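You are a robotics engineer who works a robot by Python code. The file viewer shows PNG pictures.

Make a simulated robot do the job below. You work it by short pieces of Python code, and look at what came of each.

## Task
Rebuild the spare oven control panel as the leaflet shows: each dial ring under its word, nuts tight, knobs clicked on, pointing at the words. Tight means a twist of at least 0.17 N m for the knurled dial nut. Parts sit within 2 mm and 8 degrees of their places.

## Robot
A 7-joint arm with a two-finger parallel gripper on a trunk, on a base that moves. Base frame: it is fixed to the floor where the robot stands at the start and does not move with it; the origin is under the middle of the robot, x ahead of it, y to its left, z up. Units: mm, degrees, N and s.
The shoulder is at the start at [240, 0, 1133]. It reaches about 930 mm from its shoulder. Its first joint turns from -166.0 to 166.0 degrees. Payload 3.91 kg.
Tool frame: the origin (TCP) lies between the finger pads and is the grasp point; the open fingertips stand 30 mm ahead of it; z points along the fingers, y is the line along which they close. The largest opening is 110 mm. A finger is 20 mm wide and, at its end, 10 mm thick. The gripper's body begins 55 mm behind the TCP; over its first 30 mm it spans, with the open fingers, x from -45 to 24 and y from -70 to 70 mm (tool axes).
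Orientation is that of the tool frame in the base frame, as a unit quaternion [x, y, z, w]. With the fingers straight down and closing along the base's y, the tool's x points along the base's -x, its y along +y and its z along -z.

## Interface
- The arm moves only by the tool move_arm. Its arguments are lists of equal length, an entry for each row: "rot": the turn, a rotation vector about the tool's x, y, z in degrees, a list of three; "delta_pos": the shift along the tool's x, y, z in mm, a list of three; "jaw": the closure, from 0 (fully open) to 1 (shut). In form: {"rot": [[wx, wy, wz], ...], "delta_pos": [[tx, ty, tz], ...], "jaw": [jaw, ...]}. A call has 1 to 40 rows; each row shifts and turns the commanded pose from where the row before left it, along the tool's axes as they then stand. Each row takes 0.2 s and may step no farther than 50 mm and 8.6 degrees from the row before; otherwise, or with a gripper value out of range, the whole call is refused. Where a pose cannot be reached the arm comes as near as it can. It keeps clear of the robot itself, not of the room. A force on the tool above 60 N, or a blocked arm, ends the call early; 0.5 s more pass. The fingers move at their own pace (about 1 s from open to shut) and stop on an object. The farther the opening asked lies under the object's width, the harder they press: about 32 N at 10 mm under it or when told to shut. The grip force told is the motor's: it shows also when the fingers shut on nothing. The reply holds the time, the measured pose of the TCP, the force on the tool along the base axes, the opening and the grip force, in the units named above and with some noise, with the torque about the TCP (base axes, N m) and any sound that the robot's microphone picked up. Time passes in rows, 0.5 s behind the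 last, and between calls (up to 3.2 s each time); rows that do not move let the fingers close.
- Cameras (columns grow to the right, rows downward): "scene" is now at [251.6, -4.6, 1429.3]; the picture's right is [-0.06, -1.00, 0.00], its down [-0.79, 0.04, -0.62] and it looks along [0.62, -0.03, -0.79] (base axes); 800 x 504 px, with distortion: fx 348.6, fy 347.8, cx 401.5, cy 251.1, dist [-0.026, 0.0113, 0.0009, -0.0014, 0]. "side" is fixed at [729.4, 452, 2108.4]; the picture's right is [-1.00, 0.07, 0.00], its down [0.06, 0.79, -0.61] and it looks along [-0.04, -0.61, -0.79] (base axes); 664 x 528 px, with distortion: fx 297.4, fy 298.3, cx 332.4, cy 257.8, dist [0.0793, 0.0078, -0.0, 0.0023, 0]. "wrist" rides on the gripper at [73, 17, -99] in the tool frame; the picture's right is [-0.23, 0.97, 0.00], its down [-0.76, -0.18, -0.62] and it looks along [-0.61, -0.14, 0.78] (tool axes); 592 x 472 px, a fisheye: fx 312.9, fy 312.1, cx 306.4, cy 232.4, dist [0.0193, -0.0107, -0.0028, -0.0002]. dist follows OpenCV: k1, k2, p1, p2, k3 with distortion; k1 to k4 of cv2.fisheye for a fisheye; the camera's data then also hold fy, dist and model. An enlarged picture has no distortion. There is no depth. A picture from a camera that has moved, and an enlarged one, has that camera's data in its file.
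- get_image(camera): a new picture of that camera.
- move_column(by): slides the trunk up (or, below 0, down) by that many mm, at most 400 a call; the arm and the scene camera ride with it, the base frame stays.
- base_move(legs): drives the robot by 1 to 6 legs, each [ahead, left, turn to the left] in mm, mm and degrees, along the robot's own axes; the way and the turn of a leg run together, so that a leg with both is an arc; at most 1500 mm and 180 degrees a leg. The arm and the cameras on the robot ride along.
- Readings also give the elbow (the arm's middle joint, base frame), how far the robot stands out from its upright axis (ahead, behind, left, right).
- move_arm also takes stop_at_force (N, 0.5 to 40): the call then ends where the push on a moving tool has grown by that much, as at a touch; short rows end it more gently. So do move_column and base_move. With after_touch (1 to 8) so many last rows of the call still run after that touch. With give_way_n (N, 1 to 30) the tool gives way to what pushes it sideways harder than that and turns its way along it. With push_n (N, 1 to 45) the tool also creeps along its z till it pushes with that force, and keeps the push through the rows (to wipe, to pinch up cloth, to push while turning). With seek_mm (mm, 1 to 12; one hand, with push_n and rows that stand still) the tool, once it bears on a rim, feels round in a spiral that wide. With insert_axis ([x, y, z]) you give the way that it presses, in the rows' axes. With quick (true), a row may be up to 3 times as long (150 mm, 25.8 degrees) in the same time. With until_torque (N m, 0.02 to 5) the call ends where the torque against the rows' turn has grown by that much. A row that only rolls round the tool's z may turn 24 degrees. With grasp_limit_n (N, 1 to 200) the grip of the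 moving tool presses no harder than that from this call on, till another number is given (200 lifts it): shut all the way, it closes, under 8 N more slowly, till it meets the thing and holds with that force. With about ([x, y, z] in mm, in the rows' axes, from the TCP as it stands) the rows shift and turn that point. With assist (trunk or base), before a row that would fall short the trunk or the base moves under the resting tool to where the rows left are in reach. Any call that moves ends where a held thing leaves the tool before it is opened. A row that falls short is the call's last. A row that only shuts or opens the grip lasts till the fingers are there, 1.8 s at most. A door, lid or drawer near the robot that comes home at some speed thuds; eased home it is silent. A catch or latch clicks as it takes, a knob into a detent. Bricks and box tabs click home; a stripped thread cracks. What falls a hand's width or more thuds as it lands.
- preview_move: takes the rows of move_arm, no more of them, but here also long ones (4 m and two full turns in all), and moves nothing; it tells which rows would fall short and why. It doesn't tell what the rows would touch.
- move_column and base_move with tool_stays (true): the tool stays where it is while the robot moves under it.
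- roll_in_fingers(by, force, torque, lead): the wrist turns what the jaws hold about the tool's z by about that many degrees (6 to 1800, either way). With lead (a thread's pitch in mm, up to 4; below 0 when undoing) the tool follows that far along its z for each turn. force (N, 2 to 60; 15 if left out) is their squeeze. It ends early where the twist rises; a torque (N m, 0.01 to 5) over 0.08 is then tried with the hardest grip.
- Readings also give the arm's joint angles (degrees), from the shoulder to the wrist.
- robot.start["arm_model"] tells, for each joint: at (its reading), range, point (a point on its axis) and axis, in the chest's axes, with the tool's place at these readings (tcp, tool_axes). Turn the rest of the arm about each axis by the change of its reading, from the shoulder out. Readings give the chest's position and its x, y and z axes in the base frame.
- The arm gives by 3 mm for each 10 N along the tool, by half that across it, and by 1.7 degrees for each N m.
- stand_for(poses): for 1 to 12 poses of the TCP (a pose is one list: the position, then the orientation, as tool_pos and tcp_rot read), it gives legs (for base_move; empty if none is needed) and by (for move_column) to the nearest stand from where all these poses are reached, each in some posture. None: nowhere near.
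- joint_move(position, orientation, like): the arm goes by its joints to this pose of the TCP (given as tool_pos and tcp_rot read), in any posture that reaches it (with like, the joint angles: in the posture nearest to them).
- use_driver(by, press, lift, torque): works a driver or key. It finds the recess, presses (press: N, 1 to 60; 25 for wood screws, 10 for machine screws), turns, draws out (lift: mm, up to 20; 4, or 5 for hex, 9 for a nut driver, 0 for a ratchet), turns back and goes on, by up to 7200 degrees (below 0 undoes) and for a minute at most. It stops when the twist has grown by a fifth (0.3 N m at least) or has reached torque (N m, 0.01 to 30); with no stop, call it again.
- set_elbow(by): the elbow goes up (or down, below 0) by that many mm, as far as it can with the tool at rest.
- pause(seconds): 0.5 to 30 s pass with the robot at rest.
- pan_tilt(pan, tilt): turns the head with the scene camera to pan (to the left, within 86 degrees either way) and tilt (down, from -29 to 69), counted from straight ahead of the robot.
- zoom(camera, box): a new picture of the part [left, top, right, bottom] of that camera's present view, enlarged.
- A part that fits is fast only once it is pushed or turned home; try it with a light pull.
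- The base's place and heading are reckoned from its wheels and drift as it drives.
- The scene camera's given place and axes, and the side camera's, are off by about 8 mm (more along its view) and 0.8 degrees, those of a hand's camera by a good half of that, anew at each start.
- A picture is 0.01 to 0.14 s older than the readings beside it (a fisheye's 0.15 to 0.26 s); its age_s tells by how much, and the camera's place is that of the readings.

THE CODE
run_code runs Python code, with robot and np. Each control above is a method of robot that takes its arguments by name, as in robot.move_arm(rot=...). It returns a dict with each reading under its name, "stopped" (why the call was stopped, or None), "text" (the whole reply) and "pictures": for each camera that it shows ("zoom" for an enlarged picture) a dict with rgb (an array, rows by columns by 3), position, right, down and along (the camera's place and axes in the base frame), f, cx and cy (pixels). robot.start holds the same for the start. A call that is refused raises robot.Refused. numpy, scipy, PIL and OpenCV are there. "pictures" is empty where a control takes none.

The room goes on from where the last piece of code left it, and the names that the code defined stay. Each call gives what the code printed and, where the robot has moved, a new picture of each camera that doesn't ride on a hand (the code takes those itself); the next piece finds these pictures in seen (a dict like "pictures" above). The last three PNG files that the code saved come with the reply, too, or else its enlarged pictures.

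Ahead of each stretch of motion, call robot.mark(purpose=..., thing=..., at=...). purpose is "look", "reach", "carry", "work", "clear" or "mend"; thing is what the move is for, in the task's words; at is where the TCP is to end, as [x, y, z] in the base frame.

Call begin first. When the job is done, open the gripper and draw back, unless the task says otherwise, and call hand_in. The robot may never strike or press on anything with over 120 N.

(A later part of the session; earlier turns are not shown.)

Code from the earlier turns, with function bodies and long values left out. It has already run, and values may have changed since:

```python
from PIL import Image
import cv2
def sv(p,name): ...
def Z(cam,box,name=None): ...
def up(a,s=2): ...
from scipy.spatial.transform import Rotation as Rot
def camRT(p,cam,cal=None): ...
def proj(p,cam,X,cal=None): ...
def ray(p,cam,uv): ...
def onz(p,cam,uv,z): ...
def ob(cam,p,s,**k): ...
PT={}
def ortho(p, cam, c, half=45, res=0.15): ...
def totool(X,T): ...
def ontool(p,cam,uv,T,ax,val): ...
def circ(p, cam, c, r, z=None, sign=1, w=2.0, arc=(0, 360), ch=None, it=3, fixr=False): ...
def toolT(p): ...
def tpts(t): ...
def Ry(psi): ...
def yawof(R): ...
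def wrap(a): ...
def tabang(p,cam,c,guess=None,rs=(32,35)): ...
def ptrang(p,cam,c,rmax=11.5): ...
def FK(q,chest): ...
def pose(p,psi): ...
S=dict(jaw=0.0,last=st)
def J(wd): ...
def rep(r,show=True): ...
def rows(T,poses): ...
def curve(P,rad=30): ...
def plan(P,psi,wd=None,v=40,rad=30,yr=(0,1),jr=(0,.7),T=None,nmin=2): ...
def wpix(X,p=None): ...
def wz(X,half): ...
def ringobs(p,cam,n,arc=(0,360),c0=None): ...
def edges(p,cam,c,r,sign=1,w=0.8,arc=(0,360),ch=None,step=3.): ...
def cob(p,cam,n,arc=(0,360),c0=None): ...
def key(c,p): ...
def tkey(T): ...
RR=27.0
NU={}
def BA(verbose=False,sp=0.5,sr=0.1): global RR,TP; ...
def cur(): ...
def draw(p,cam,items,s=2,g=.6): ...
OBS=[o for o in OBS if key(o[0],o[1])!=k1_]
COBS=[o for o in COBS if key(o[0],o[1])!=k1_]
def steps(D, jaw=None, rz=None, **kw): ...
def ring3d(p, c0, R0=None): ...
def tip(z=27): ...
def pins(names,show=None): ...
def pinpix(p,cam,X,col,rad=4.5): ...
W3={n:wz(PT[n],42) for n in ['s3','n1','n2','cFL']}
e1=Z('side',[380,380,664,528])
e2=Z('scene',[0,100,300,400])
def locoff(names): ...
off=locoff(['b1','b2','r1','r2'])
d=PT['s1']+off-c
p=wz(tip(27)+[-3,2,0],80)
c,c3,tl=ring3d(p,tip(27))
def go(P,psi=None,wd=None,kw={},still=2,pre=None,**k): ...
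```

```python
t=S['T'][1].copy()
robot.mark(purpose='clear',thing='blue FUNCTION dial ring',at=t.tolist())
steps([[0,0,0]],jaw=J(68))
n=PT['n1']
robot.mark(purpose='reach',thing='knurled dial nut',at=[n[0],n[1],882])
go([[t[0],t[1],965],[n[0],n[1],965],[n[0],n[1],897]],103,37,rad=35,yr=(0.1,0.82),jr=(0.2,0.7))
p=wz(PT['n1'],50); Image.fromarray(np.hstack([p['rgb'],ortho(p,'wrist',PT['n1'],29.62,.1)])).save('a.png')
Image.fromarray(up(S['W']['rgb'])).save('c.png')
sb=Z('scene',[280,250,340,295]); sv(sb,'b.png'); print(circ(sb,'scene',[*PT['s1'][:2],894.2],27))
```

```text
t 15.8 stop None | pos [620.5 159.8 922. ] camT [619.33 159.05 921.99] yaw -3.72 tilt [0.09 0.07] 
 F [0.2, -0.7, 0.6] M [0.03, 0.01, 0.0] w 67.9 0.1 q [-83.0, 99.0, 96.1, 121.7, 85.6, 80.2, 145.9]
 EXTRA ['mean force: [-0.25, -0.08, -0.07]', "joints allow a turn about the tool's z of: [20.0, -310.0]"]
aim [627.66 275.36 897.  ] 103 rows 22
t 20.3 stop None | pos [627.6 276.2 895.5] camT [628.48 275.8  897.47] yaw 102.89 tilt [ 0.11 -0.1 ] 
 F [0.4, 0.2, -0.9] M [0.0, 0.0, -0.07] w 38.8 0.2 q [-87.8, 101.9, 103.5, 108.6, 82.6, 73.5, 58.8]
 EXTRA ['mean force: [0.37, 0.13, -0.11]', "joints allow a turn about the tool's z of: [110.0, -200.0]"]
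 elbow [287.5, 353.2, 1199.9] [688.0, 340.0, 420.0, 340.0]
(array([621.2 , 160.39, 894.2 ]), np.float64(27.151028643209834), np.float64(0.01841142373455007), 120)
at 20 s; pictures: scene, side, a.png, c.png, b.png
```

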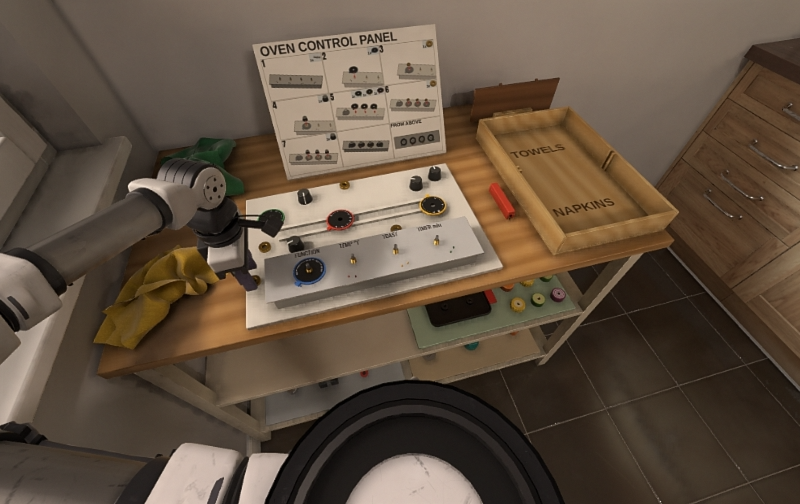

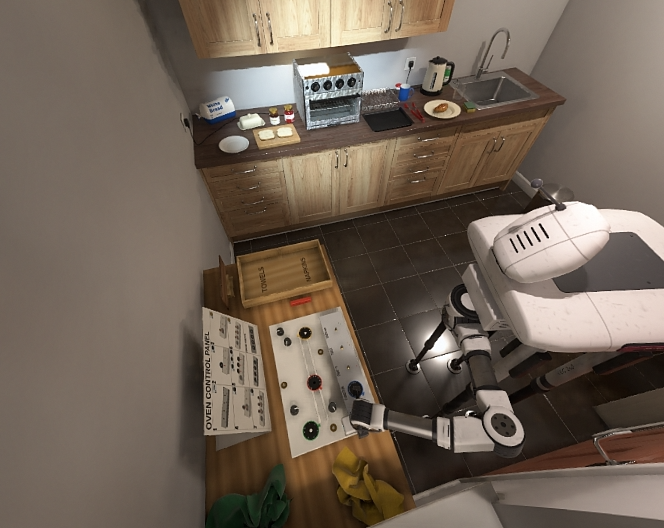

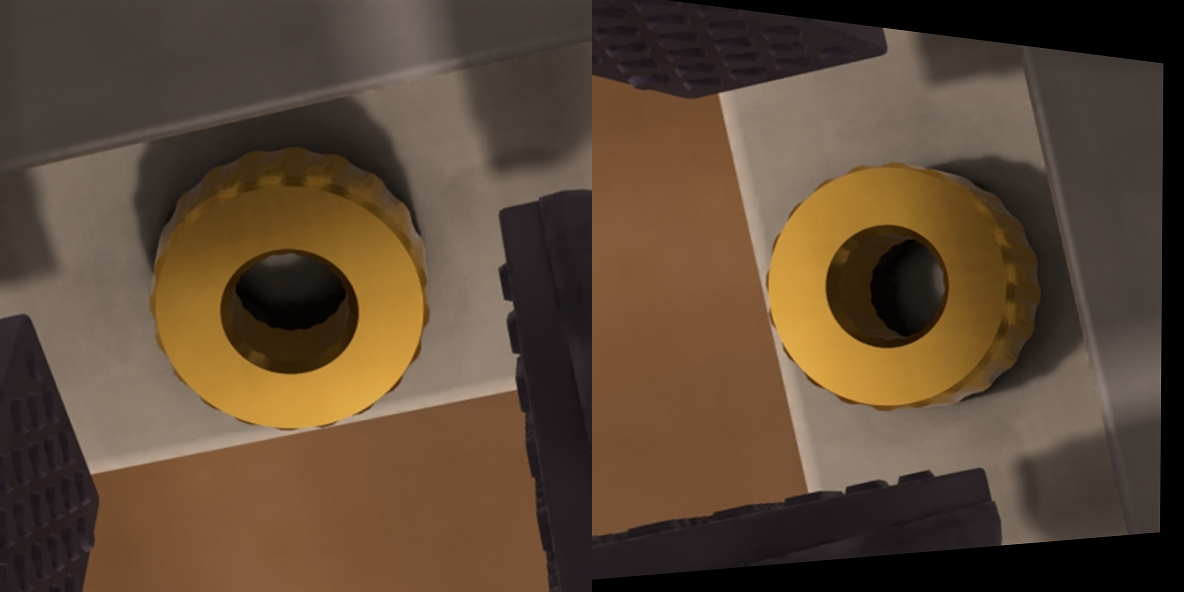

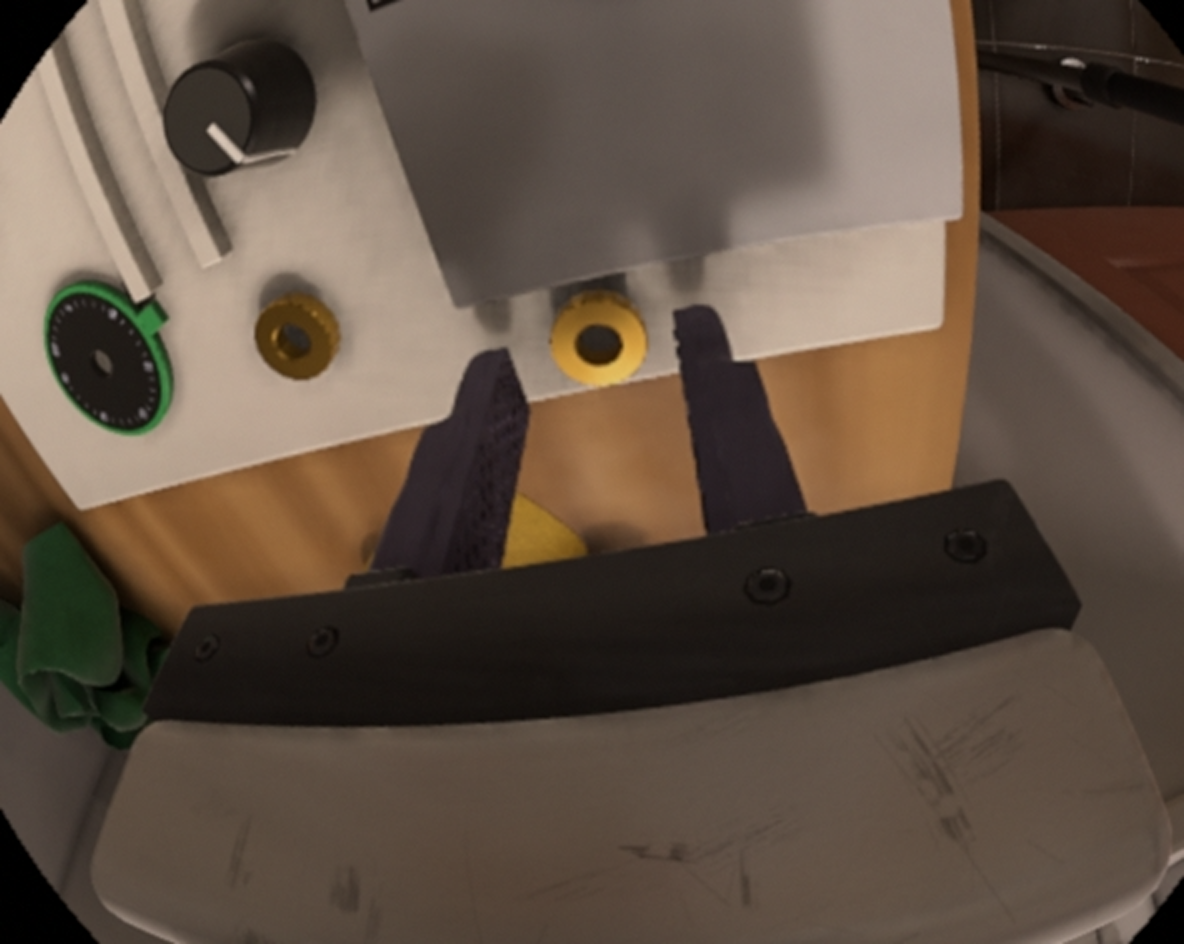

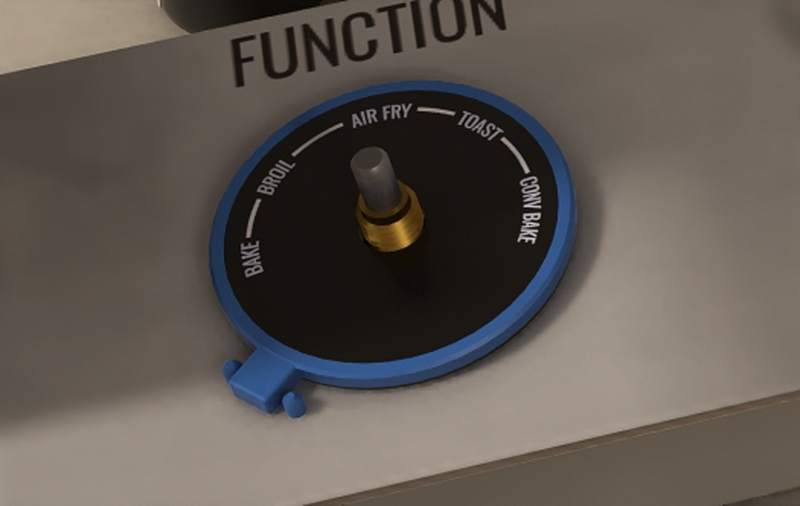

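```python
def tri(*obs):
    A=np.zeros((3,3));b=np.zeros(3)
    for p,cam,uv in obs:
        t,d=ray(p,cam,uv); d=d/np.linalg.norm(d); M=np.eye(3)-np.outer(d,d); A+=M; b+=M@t
    return np.linalg.solve(A,b)
def fpix(cam,X):
    p=robot.get_image(camera=cam)['pictures'][cam]; R,t=camRT(p,cam); q=(np.asarray(X,float)-t)@R
    K=np.array([[p['f'],0,p['cx']],[0,p['fy'],p['cy']],[0,0,1]])
    return cv2.projectPoints(q[None],np.zeros(3),np.zeros(3),K,np.array(p['dist'],float))[0].ravel()
def fz_(cam,X,h=25):
    u,v=fpix(cam,X); return Z(cam,[int(u-h),int(v-h*.65),int(u+h),int(v+h*.65)])
sd=fz_('side',PT['s1'])
ca=circ(sb,'scene',[*PT['s1'][:2],895],27); cb=circ(sd,'side',[*PT['s1'][:2],895],27); print(ca,cb)
print('ring',tri((sb,'scene',proj(sb,'scene',ca[0])),(sd,'side',proj(sd,'side',cb[0]))),PT['s1'],onz(sb,'scene',(368,158),PT['s1'][2]),sb['position'])
print({k:PT[k][2].round(2) for k in ['B','G','R','n1','cFL','b1','k1']})
Image.fromarray(up(sd['rgb'])).save('a.png')
Image.fromarray(draw(sb,'scene',[(PT['s1'],2,(255,0,0)),(PT['b1'],.2,(255,0,0)),(PT['b2'],.2,(255,0,0))])).save('b.png')
W4=dict(n1=p,n2=wz(PT['n2'],45),G=wz(PT['G'],60),k1=wz(PT['k1'],55),cFL=wz(PT['cFL'],42),cNL=wz(PT['cNL'],42))
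print(circ(p,'wrist',PT['n1'],6.1,w=1.5))
Image.fromarray(np.vstack([np.hstack([W4[n]['rgb'] for n in ['n2','G']]),np.hstack([W4[n]['rgb'] for n in ['k1','cNL']])])).save('c.png')
```

```text
(array([620.64, 160.16, 895.  ]), np.float64(27.1100346175508), np.float64(0.01837047745611997), 120) (array([619.9 , 159.62, 895.  ]), np.float64(27.08932919180279), np.float64(0.01810236432408807), 108)
ring [619.98 159.86 895.95] [619.62 159.5  914.26] [619.92 159.63 914.26] [ 251.5   -4.6 1429.8]
{'B': np.float64(855.51), 'G': np.float64(855.51), 'R': np.float64(863.62), 'n1': np.float64(858.8), 'cFL': np.float64(889.99), 'b1': np.float64(892.53), 'k1': np.float64(874.33)}
(array([628.61, 275.43, 858.8 ]), np.float64(6.149605084860662), np.float64(0.0009334115267751741), 120)
at 20 s; pictures: a.png, b.png, c.png
```

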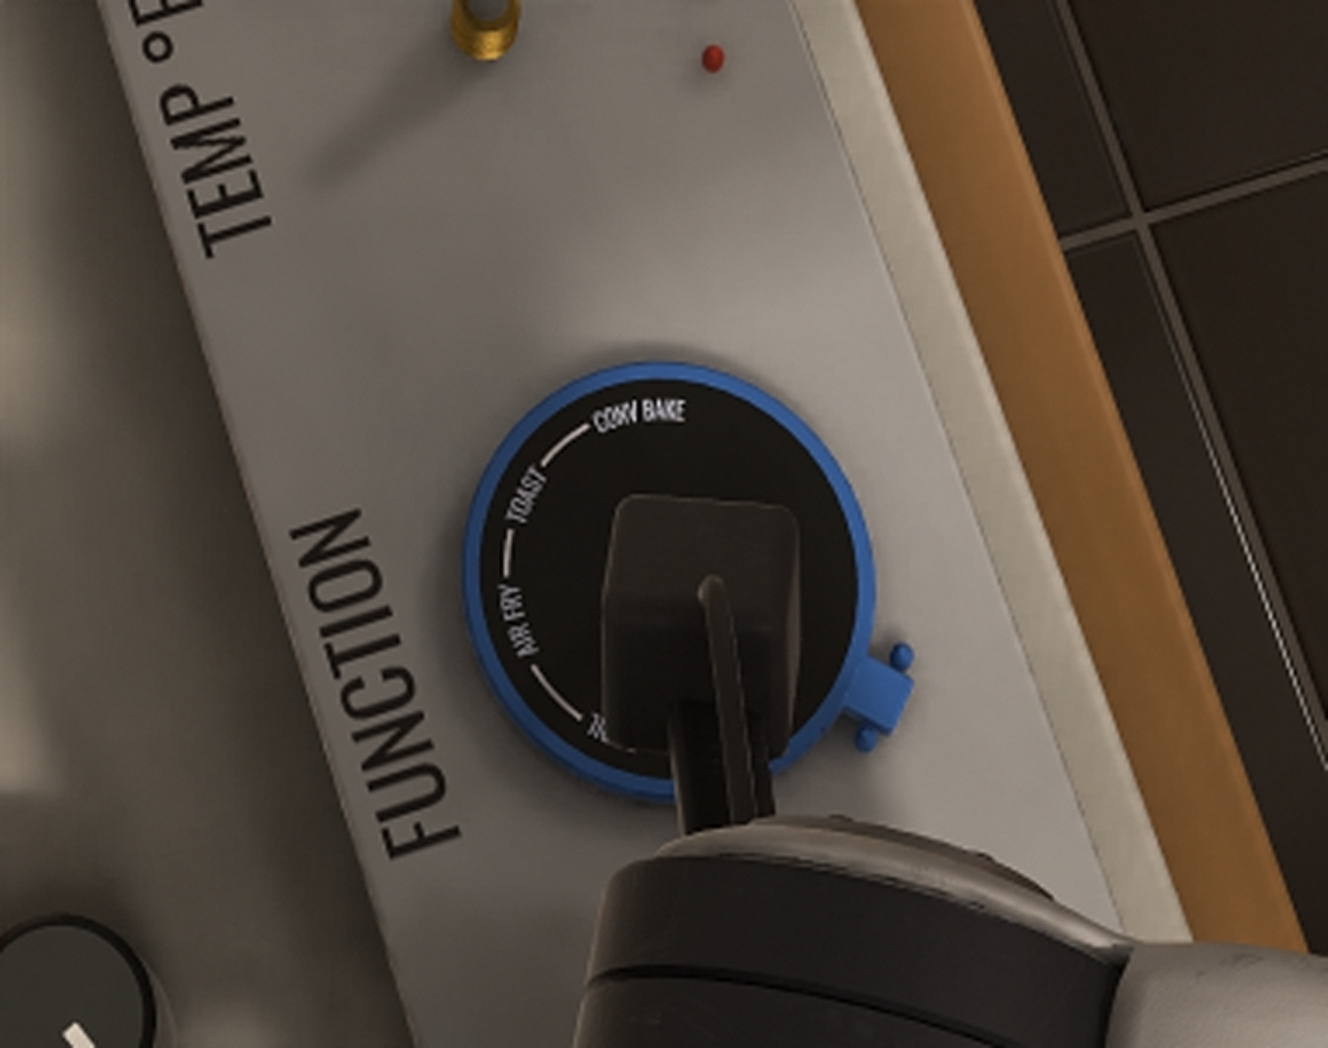

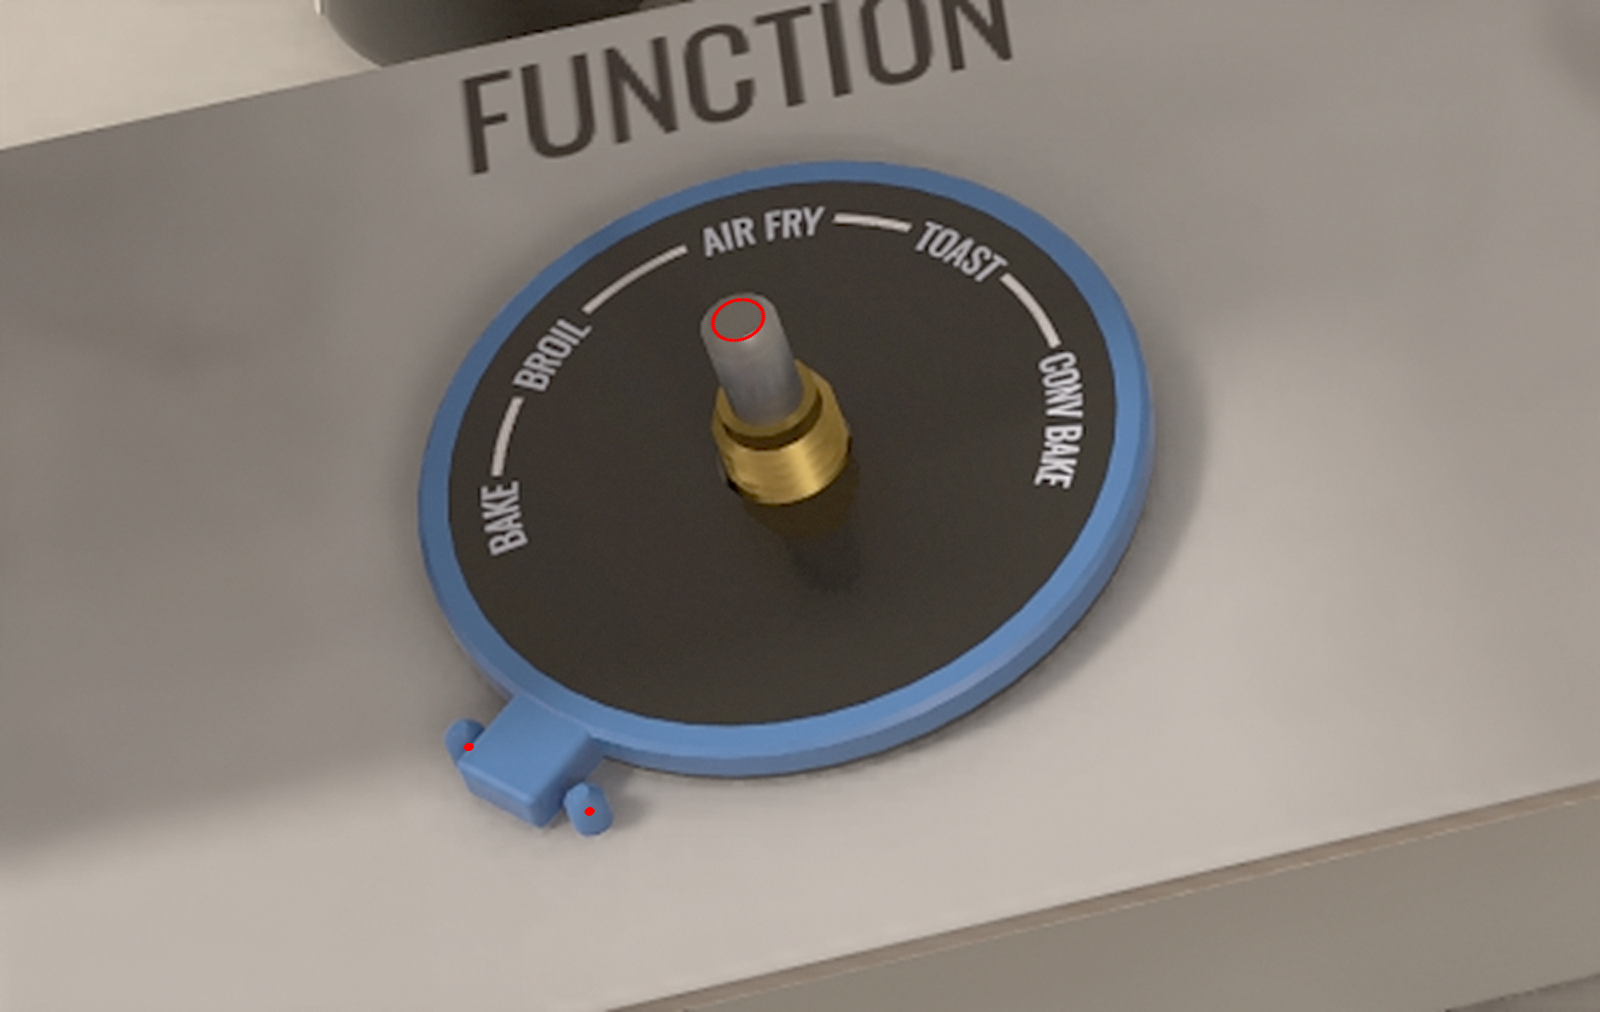

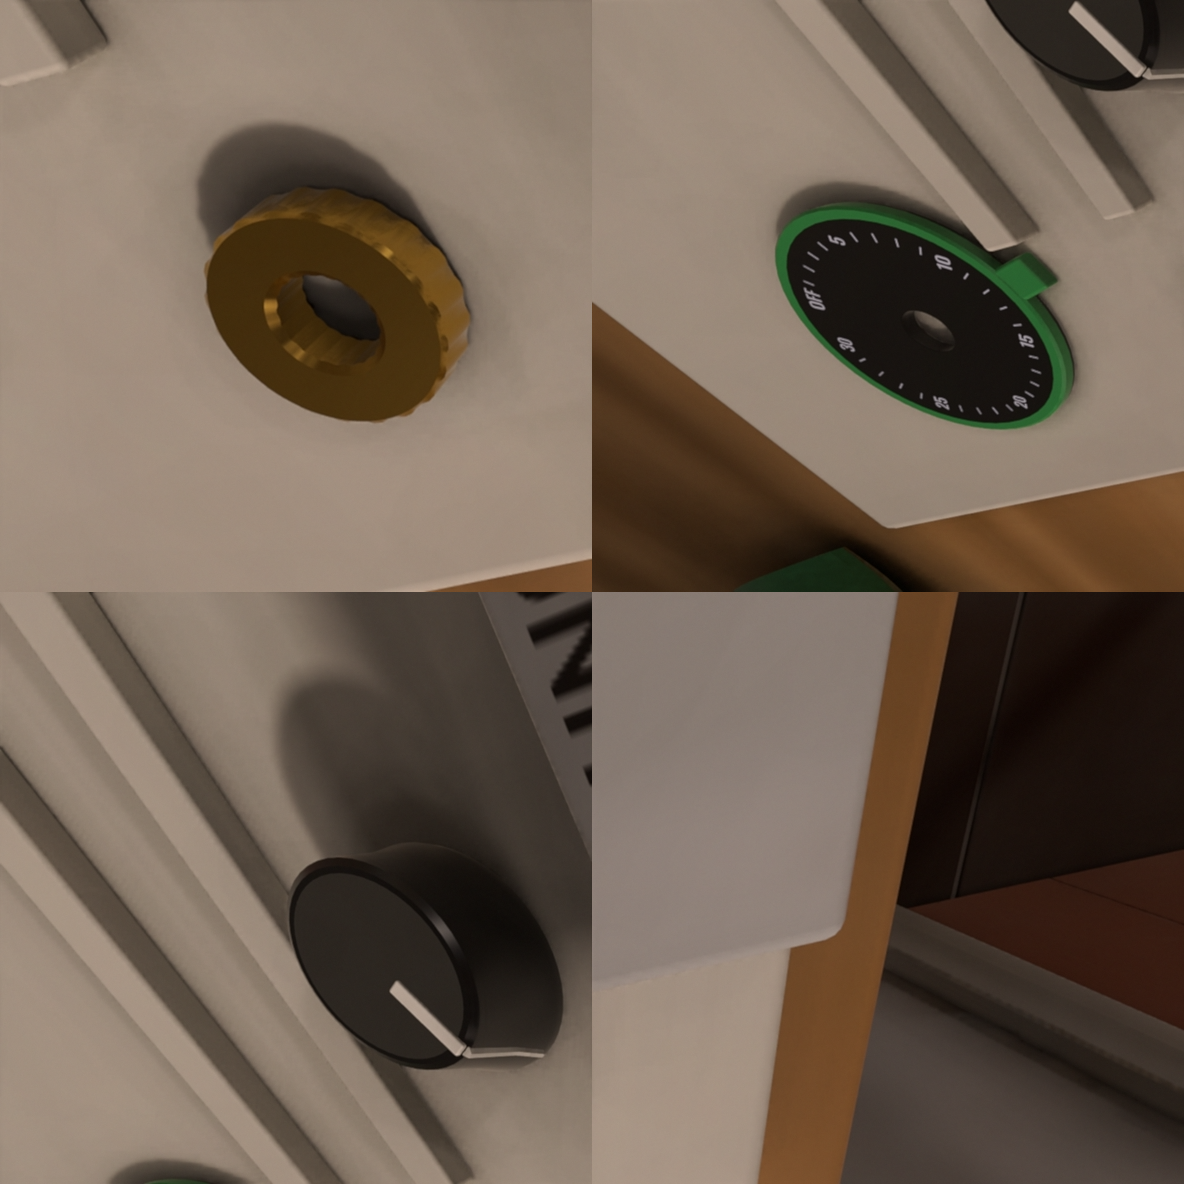

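```python
import time
c=circ(W4['n1'],'wrist',PT['n1'],6.1,w=1.5)[0]; OBS.append(('wrist',W4['n1'],'n1',proj(W4['n1'],'wrist',c)))
cob(W4['G'],'wrist','G',c0=onz(W4['G'],'wrist',(336,330),PT['G'][2]))
ob('wrist',W4['n2'],1,n2=(324,323))
ck=circ(W4['k1'],'wrist',onz(W4['k1'],'wrist',(379,376),PT['k1'][2]),12,sign=-1,w=1.2); print(ck); OBS.append(('wrist',W4['k1'],'k1',proj(W4['k1'],'wrist',ck[0])))
t0=time.time(); BA(['n1','s1','k1','G'],0.7,0.1); print(time.time()-t0)
def trueT():
    nu=NU[key('wrist',S['W'])]; return Rot.from_rotvec(np.radians(nu[3:])).as_matrix()@S['T'][0],S['T'][1]+nu[:3]
q=totool(PT['n1'],trueT()); print('nut in tool',q)
def gotool(q,want,psi=None,**k):
    # move so that a thing now at q (tool frame) ends at want (tool frame); keeps the commanded tilt
    R,t=S['T']; X=t+R@np.array(q); dpsi=0 if psi is None else psi
    R2=Rot.from_euler('z',dpsi,degrees=True).as_matrix()@R; return X-R2@np.array(want)-t
d=gotool(q,[0,0,24.8]); print(d)
if np.linalg.norm(d[:2])<2.5:
    steps([d*[.6,.6,.25],d*[.4,.4,.4],d*[0,0,.25],d*[0,0,.1],[0,0,0],[0,0,0],[0,0,0],[0,0,0]],jaw=[S['jaw']]*5+[J(10)]*3,grasp_limit_n=16)
    p=wz(tip(25),50); sv(p,'a.png'); c=circ(p,'wrist',tip(24.8),6.1,w=1.5); print(c,totool(c[0],S['T']))
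```

```text
(array([711.98, 206.27, 874.33]), np.float64(11.868126578203395), np.float64(0.013907023220818715), 116)
TP [  9.67  55.19  29.99  22.8  -63.09  45.68  25.05] RR 27.02839221695313 0.05675414601636027
scene [-9.38  6.69  5.23 -0.48 -0.59 -0.13] [0.97 0.9  1.19 0.06 0.07 0.07]
side [-3.3   0.71  2.74 -0.31  0.22 -0.02] [4.13 3.73 2.3  0.17 0.17 0.12]
wrist [ 5.09  1.93 -1.11 -0.06 -0.47  0.03] [0.15 0.36 0.56 0.09 0.06 0.06]
nu [ 387.4  228.9 1258.3] [-0.17  0.55 -0.15 -0.   -0.    0.04]
nu [ 547.7  181.9 1050.3] [ 1.14 -0.76 -0.16 -0.03  0.03 -0.02]
nu [628.3 201.5 997. ] [-0.47  0.1  -0.31  0.02  0.02  0.05]
nu [788.5  62.5 983.1] [-0.28 -0.05  0.81 -0.03 -0.01 -0.03]
G [793.98 273.47 855.63] [0.6  0.5  0.81]
k1 [711.09 206.49 874.41] [0.61 0.43 0.91]
n1 [628.08 275.35 858.85] [0.48 0.49 0.84]
s1 [619.94 159.47 914.27] [0.51 0.44 0.78]
rms 0.4154798145327777 0.30053711807131217
2.1534006595611572
nut in tool [ 0.49  0.09 38.31]
[  0.04  -0.52 -13.51]
t 22.9 stop None | pos [627.5 276.2 883.6] camT [627.84 276.01 883.83] yaw 102.91 tilt [0.05 0.02] 
 F [0.7, 0.6, -0.2] M [-0.02, 0.01, -0.03] w 23.8 14.6 q [-87.5, 100.9, 104.9, 108.5, 84.0, 72.5, 58.5]
 EXTRA ['mean force: [-0.02, -0.11, -0.18]', "joints allow a turn about the tool's z of: [110.0, -230.0]"]
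(array([628.  , 275.46, 859.03]), np.float64(6.120193164737794), np.float64(0.0006285512971033747), 120) [ 0.58 -0.01 24.8 ]
at 23 s; pictures: scene, side, a.png
```

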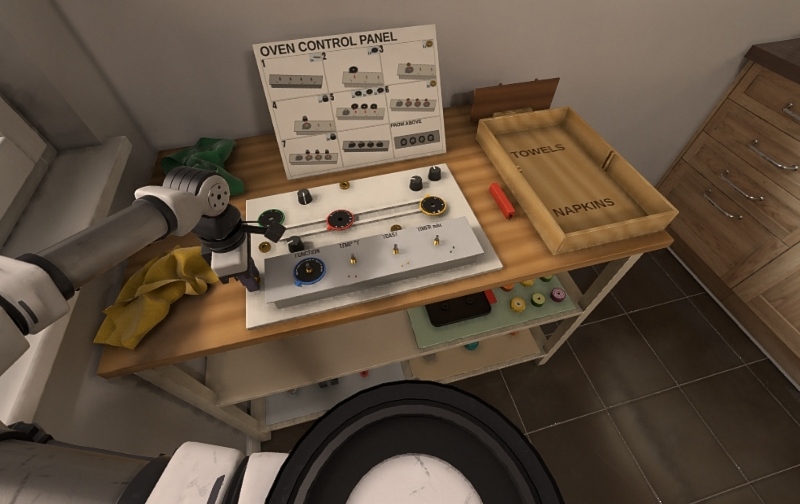

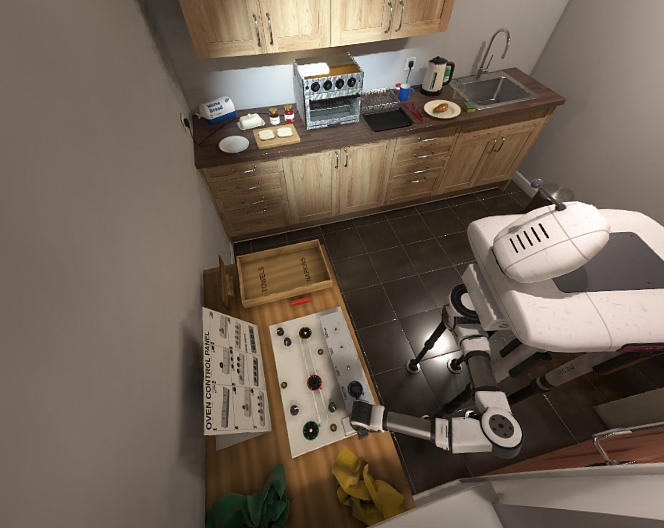

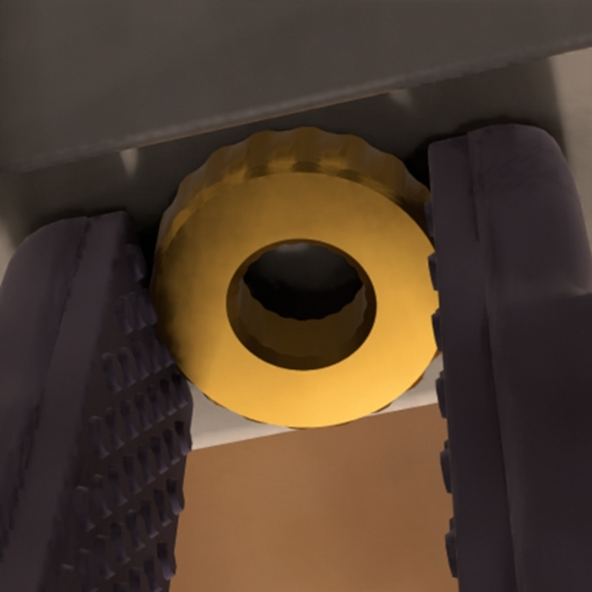

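```python
PT['B2']=np.array([620.2,159.9,895.9]); cob(sb,'scene','B2'); cob(sd,'side','B2')
s=PT['s1']; t=S['T'][1].copy()
robot.mark(purpose='carry',thing='knurled dial nut',at=[s[0],s[1],935])
go([[t[0],t[1],962],[s[0],s[1]+.4,966],[s[0],s[1]+.4,952]],103,rad=35)
p=wz(tip(40),90); Image.fromarray(up(p['rgb'])).save('a.png'); Image.fromarray(up(S['W']['rgb'])).save('c.png')
print(circ(p,'wrist',PT['B2'],27),PT['B2'])
```

```text
aim [619.94 159.87 952.  ] 103 rows 10
t 25.0 stop None | pos [620.3 158.9 950.6] camT [621.81 157.   952.42] yaw 102.90 tilt [0.08 0.01] 
 F [-0.3, 0.2, 0.3] M [0.02, -0.02, 0.0] w 23.8 14.6 q [-82.8, 108.3, 96.8, 121.5, 77.5, 74.8, 41.2]
 EXTRA ['mean force: [-0.36, 0.18, -0.35]', "joints allow a turn about the tool's z of: [130.0, -70.0]"]
 elbow [318.7, 338.9, 1243.6] [681.0, 340.0, 413.0, 340.0]
(array([621.23, 158.21, 895.9 ]), np.float64(27.11124944657838), np.float64(0.017720575600797872), 73) [620.2 159.9 895.9]
at 25 s; pictures: scene, side, a.png, c.png
```

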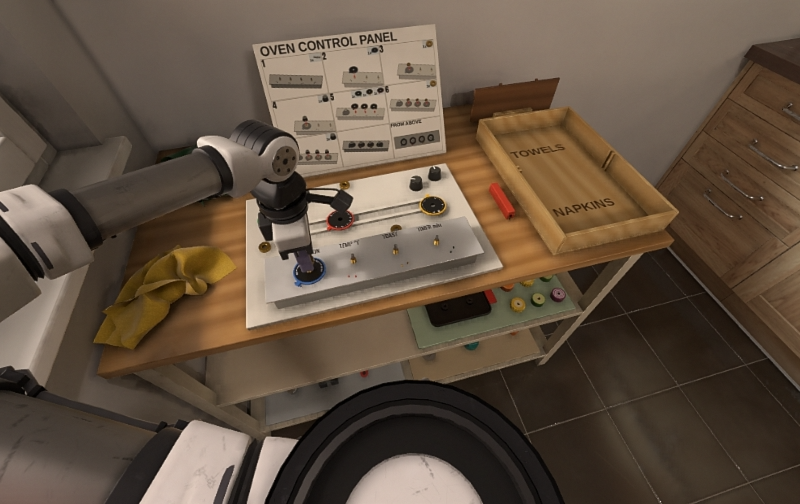

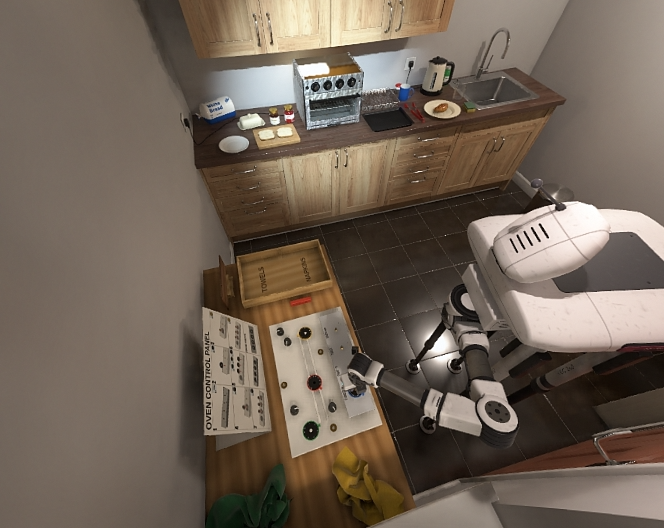

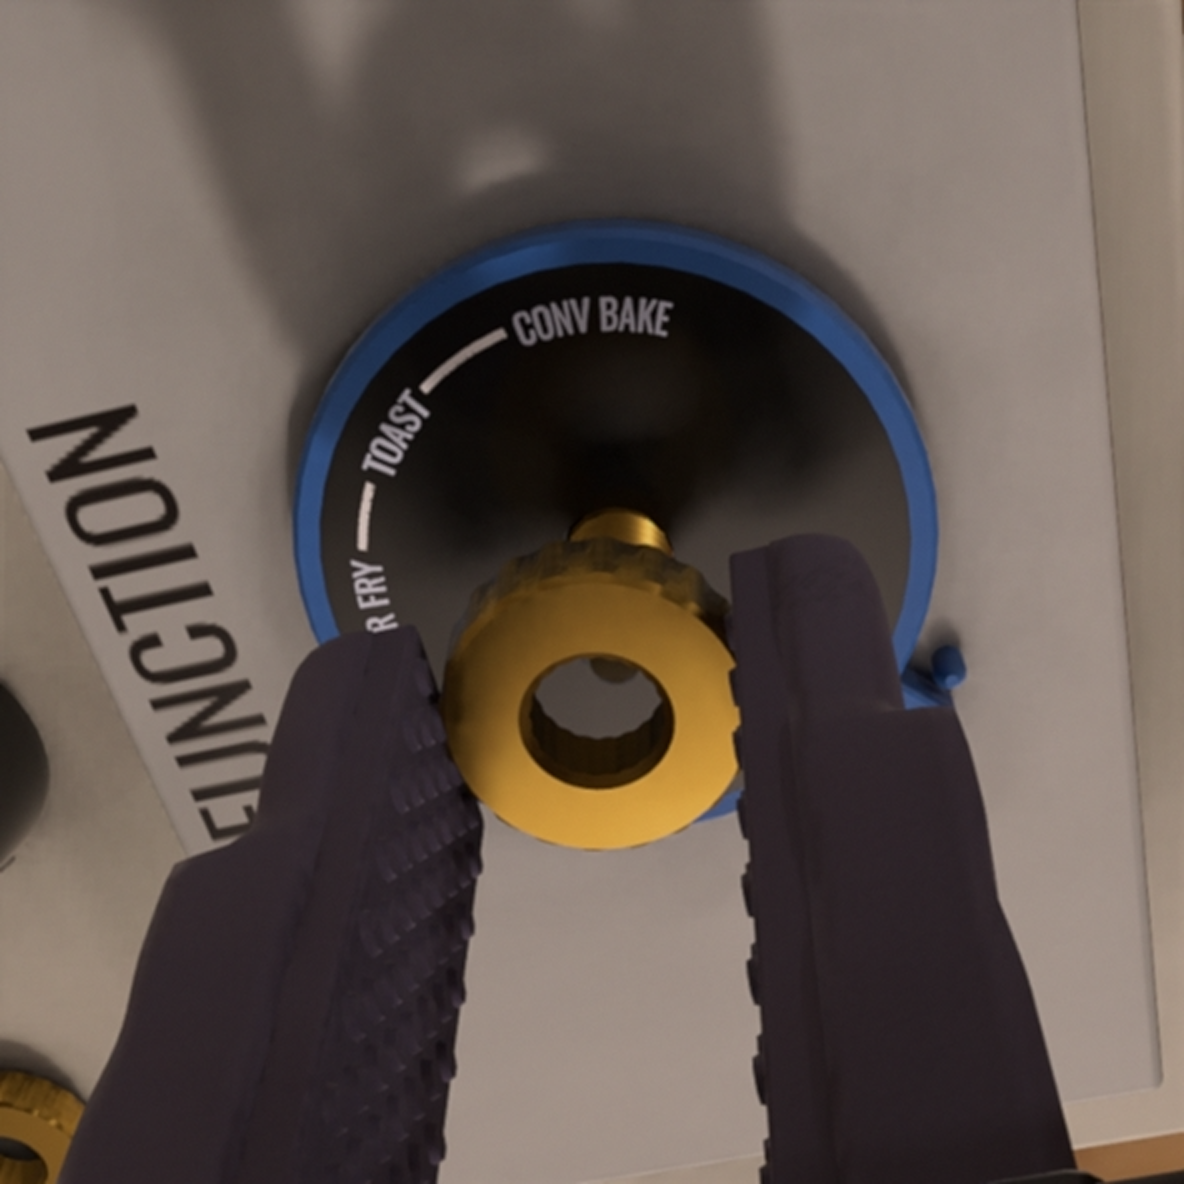

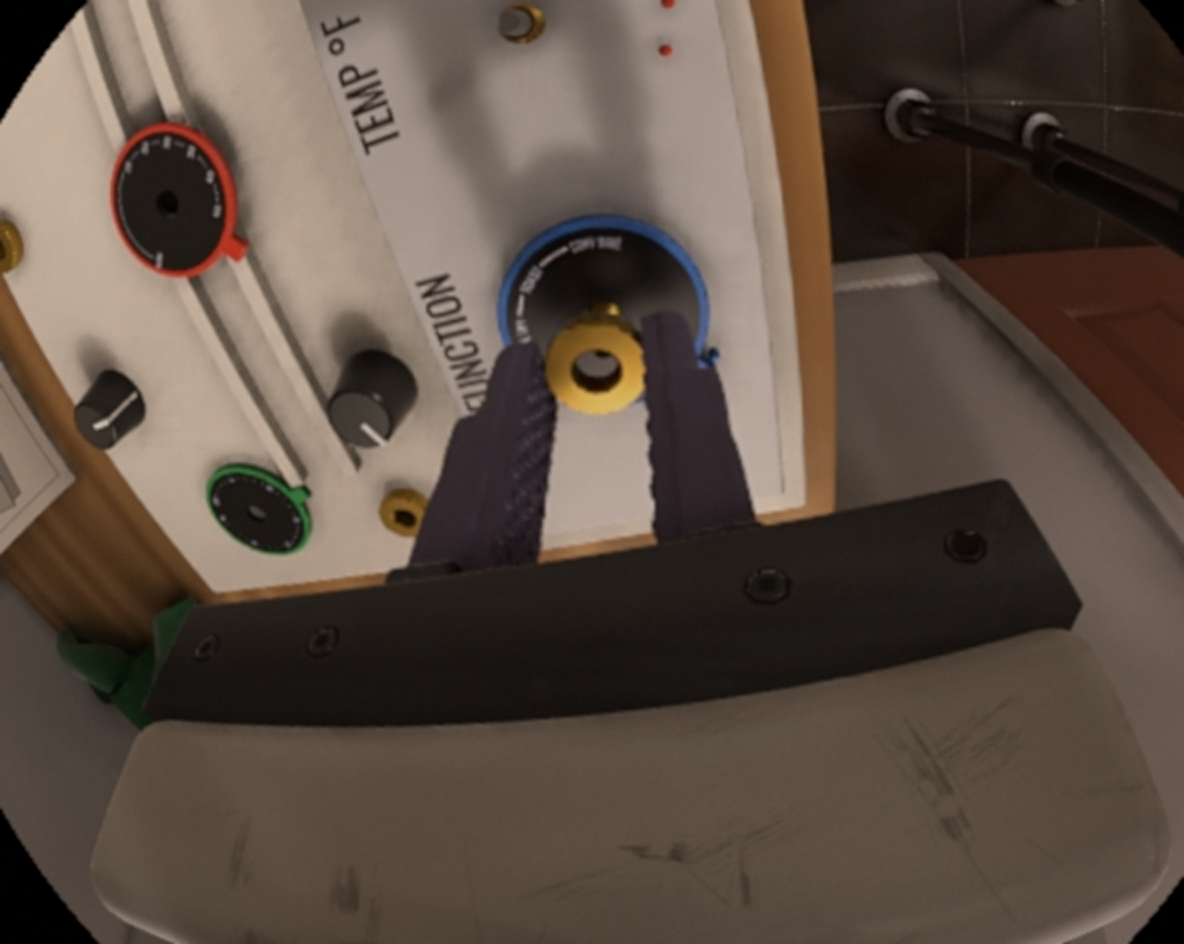

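```python
def cob(p,cam,n,arc=(0,360),c0=None):
    c,r,e,k=circ(p,cam,PT[n] if c0 is None else c0,27,w=2.2,arc=arc,it=4)
    print(' cob',n,c-PT[n],'r %.2f e %.3f'%(r,e),k)
    if abs(r-27)<.45 and e<.07: COBS.append((cam,p,n,edges(p,cam,c,r,arc=arc,step=10.)))
    else: print('   rejected')
    return c
c=cob(p,'wrist','B2',arc=(170,390)); off=c-PT['B2']
cob(wz(PT['R'],62),'wrist','R',c0=PT['R']+off); cob(wz(PT['G'],50),'wrist','G',c0=PT['G']+off)
for n,(d,p_,uv) in pins(['r1']).items(): OBS.append(('wrist',p_,n,uv))
ps=wz(PT['s2'],42); cs=circ(ps,'wrist',PT['s2']+off,2,sign=-1,w=.7); print(cs,cs[0]-PT['s2'])
pk=wz(PT['k1'],42); ck=circ(pk,'wrist',PT['k1']+off,11.9,sign=-1,w=1.0); print(ck,ck[0]-PT['k1'])
BA(['s1','B2','s2','k1'],1.0,0.1)
pn=wz(tip(25),50); c=circ(pn,'wrist',tip(25),6.1,w=1.5); print(c,totool(c[0],S['T']),'shaft in tool',totool(PT['s1'],trueT()))
def toS(X): # true world point -> frame of the present picture's (noisy) pose
    return S['T'][0]@totool(np.asarray(X,float),trueT())+S['T'][1]
Image.fromarray(np.hstack([draw(pn,'wrist',[(toS(PT['s1']),3,(255,0,0)),(toS([*PT['s1'][:2],896]),5,(0,255,0))],1),draw(ps,'wrist',[(toS(PT['s2']),2,(255,0,0)),(toS([*PT['s2'][:2],890.3]),5,(0,255,0))],1)])).resize((1776,888)).save('a.png')
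```

```text
cob B2 [ 1.03 -1.7   0.  ] r 27.11 e 0.015 69
 cob R [ 1.36 -1.7   0.  ] r 27.09 e 0.015 118
 cob G [ 1.75 -0.91  0.  ] r 27.18 e 0.016 120
r1 off [ 0.87 -1.79] area 10.5
(array([637.87,  77.93, 914.27]), np.float64(2.311521764406302), np.float64(0.20134544501801832), 95) [-0.06 -1.72  0.  ]
(array([712.46, 205.33, 874.41]), np.float64(11.843128742011915), np.float64(0.013418657395380507), 116) [ 1.36 -1.17  0.  ]
TP [  9.66  55.17  29.99  22.72 -63.04  45.69  25.05] RR 27.036447190916412 0.06813162098455976
scene [-8.9   6.69  5.45 -0.46 -0.6  -0.12] [0.98 0.91 1.48 0.06 0.07 0.07]
side [-3.08  0.1   3.12 -0.33  0.21 -0.01] [3.63 3.22 2.79 0.14 0.15 0.11]
wrist [ 5.11  1.98 -1.05 -0.03 -0.47  0.03] [0.15 0.34 0.57 0.07 0.06 0.06]
nu [ 387.4  228.9 1258.3] [-0.02  0.17 -0.17 -0.   -0.04  0.04]
nu [ 547.7  181.9 1050.3] [ 1.32 -1.11 -0.06 -0.02  0.03 -0.02]
nu [ 621.7   82.5 1051.8] [-0.64  1.55 -0.35 -0.07  0.04  0.  ]
nu [628.3 201.5 997. ] [-0.29 -0.25 -0.17  0.02 -0.01  0.05]
nu [788.5  62.5 983.1] [-0.18 -0.35  1.01 -0.02 -0.03 -0.04]
B2 [620.5  159.5  896.01] [0.5  0.51 0.82]
k1 [711.29 206.16 874.52] [0.67 0.55 0.96]
s1 [620.15 159.13 914.3 ] [0.56 0.54 0.83]
s2 [638.12  79.31 914.3 ] [0.59 0.59 0.83]
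rms 0.4154940918748168 0.28062144561769586
big scene n2 [-1.84 -0.05]
big scene fPn [-1.63 -0.78]
(array([621.97, 156.55, 927.42]), np.float64(6.129185391708671), np.float64(0.0006549723138697949), 120) [ 0.46 -0.02 25.  ] shaft in tool [-0.85  0.88 37.77]
at 25 s; pictures: a.png
```

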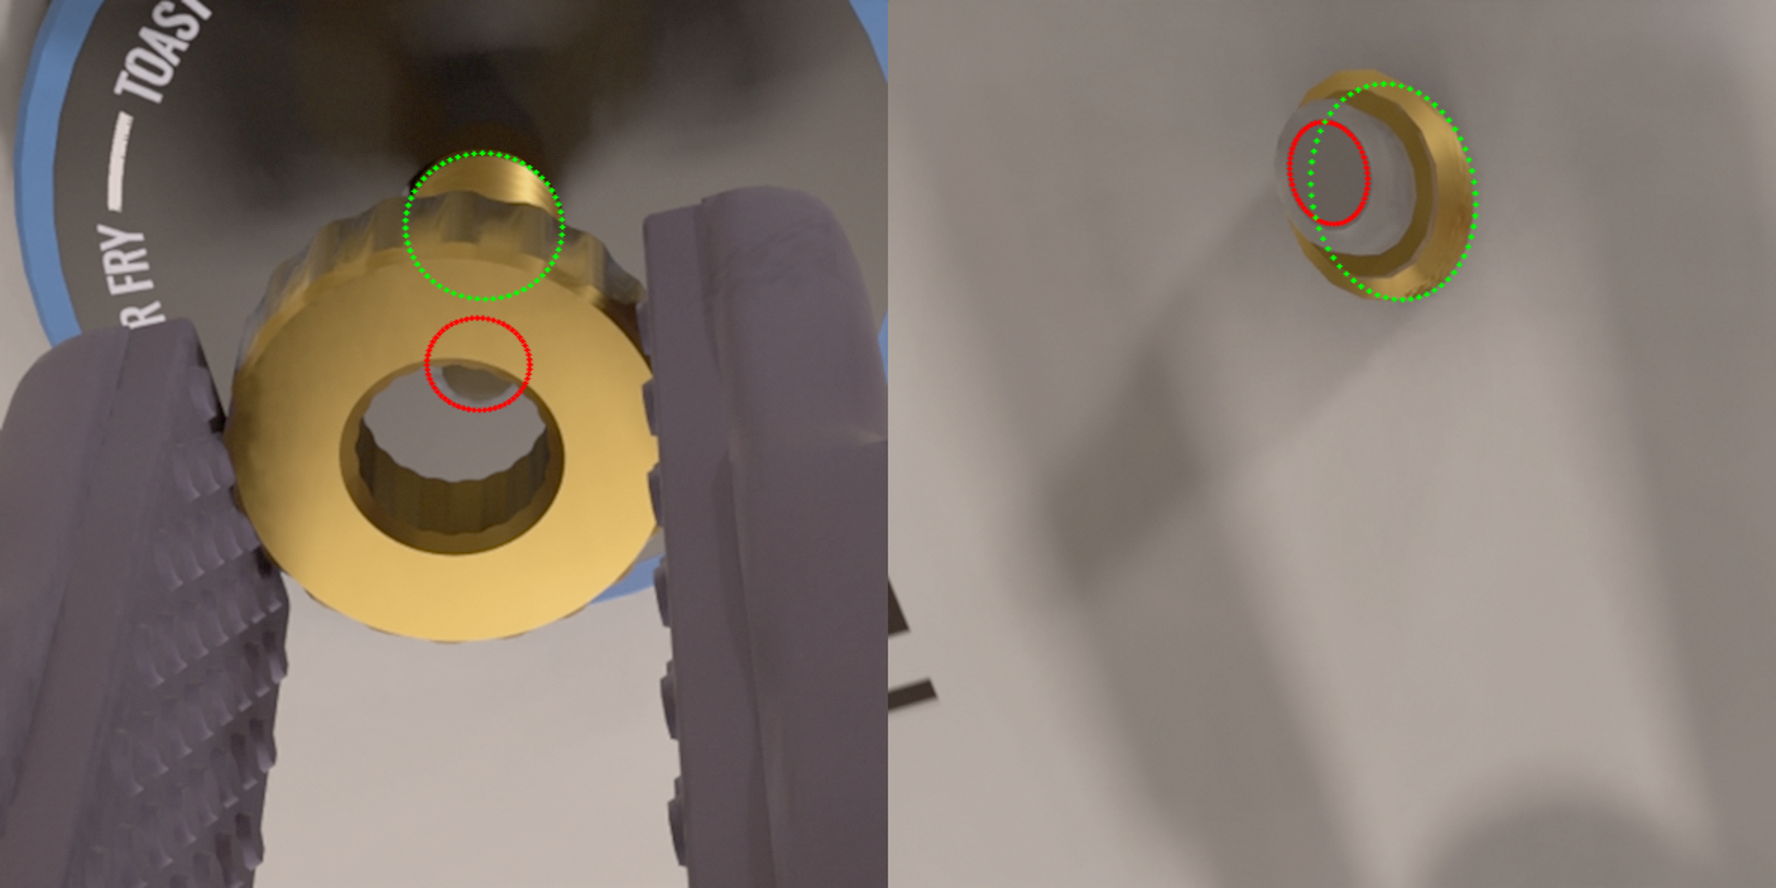

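```python
q=totool(PT['s1'],trueT()); d=gotool(q,[0.3,0,q[2]]); print(d)
steps([[d[0],d[1],-2],[0,0,-4],[0,0,-4],[0,0,-3],[0,0,-2]]+[[0,0,-1]]*9,stop_at_force=3)
pn=wz(tip(25),90); Image.fromarray(up(pn['rgb'])).save('a.png')
def ringrel(p,n,arc=(0,360)):
    c=np.array(PT[n],float); t=camRT(p,'wrist')[1]
    for i in range(3):
        c,r,e,k=circ(p,'wrist',c,27,w=2.2,it=4,arc=arc); c=t+(c-t)*(RR-.015)/r
    return c,e,k
def nutrel(p,z0=25):
    c=tip(z0); t=camRT(p,'wrist')[1]
    for i in range(2):
        c,r,e,k=circ(p,'wrist',c,6.1,w=1.5); c=t+(c-t)*6.133/r
    return c,e,k
c,e,k=ringrel(pn,'B2'); print('ring in tool',totool(c,S['T']),e,k,'shaft',totool(c+PT['s1']-PT['B2'],S['T']))
c2,e,k=nutrel(wz(tip(25),50)); print('nut in tool',totool(c2,S['T']),e,k,'nut top over ring',c2[2]-c[2])
```

```text
[-1.12  0.93 -0.  ]
t 27.9 stop stopped in row 12: the force on the tool changed by as much as was asked; the commanded pose now lies on the row's line, as far along as the tool got | pos [620.  159.9 931.9] camT [619.22 160.62 932.86] yaw 102.88 tilt [ 0.13 -0.03] 
 F [0.0, -0.5, 0.4] M [0.04, -0.02, 0.04] w 23.7 14.2 q [-82.6, 107.1, 99.1, 121.8, 79.8, 73.4, 40.7]
 EXTRA ["joints allow a turn about the tool's z of: [130.0, -100.0]", "stopped in row 12: the force on the tool changed by as much as was asked; the commanded pose now lies on the row's line, as far along as the tool got"]
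ring in tool [ 0.37 -0.55 37.3 ] 0.015011344146737216 86 shaft [ 0.66 -0.15 19.01]
nut in tool [ 0.77 -0.06 25.41] 0.0017748217965403157 118 nut top over ring 11.889400735198251
at 28 s; pictures: scene, side, a.png
```

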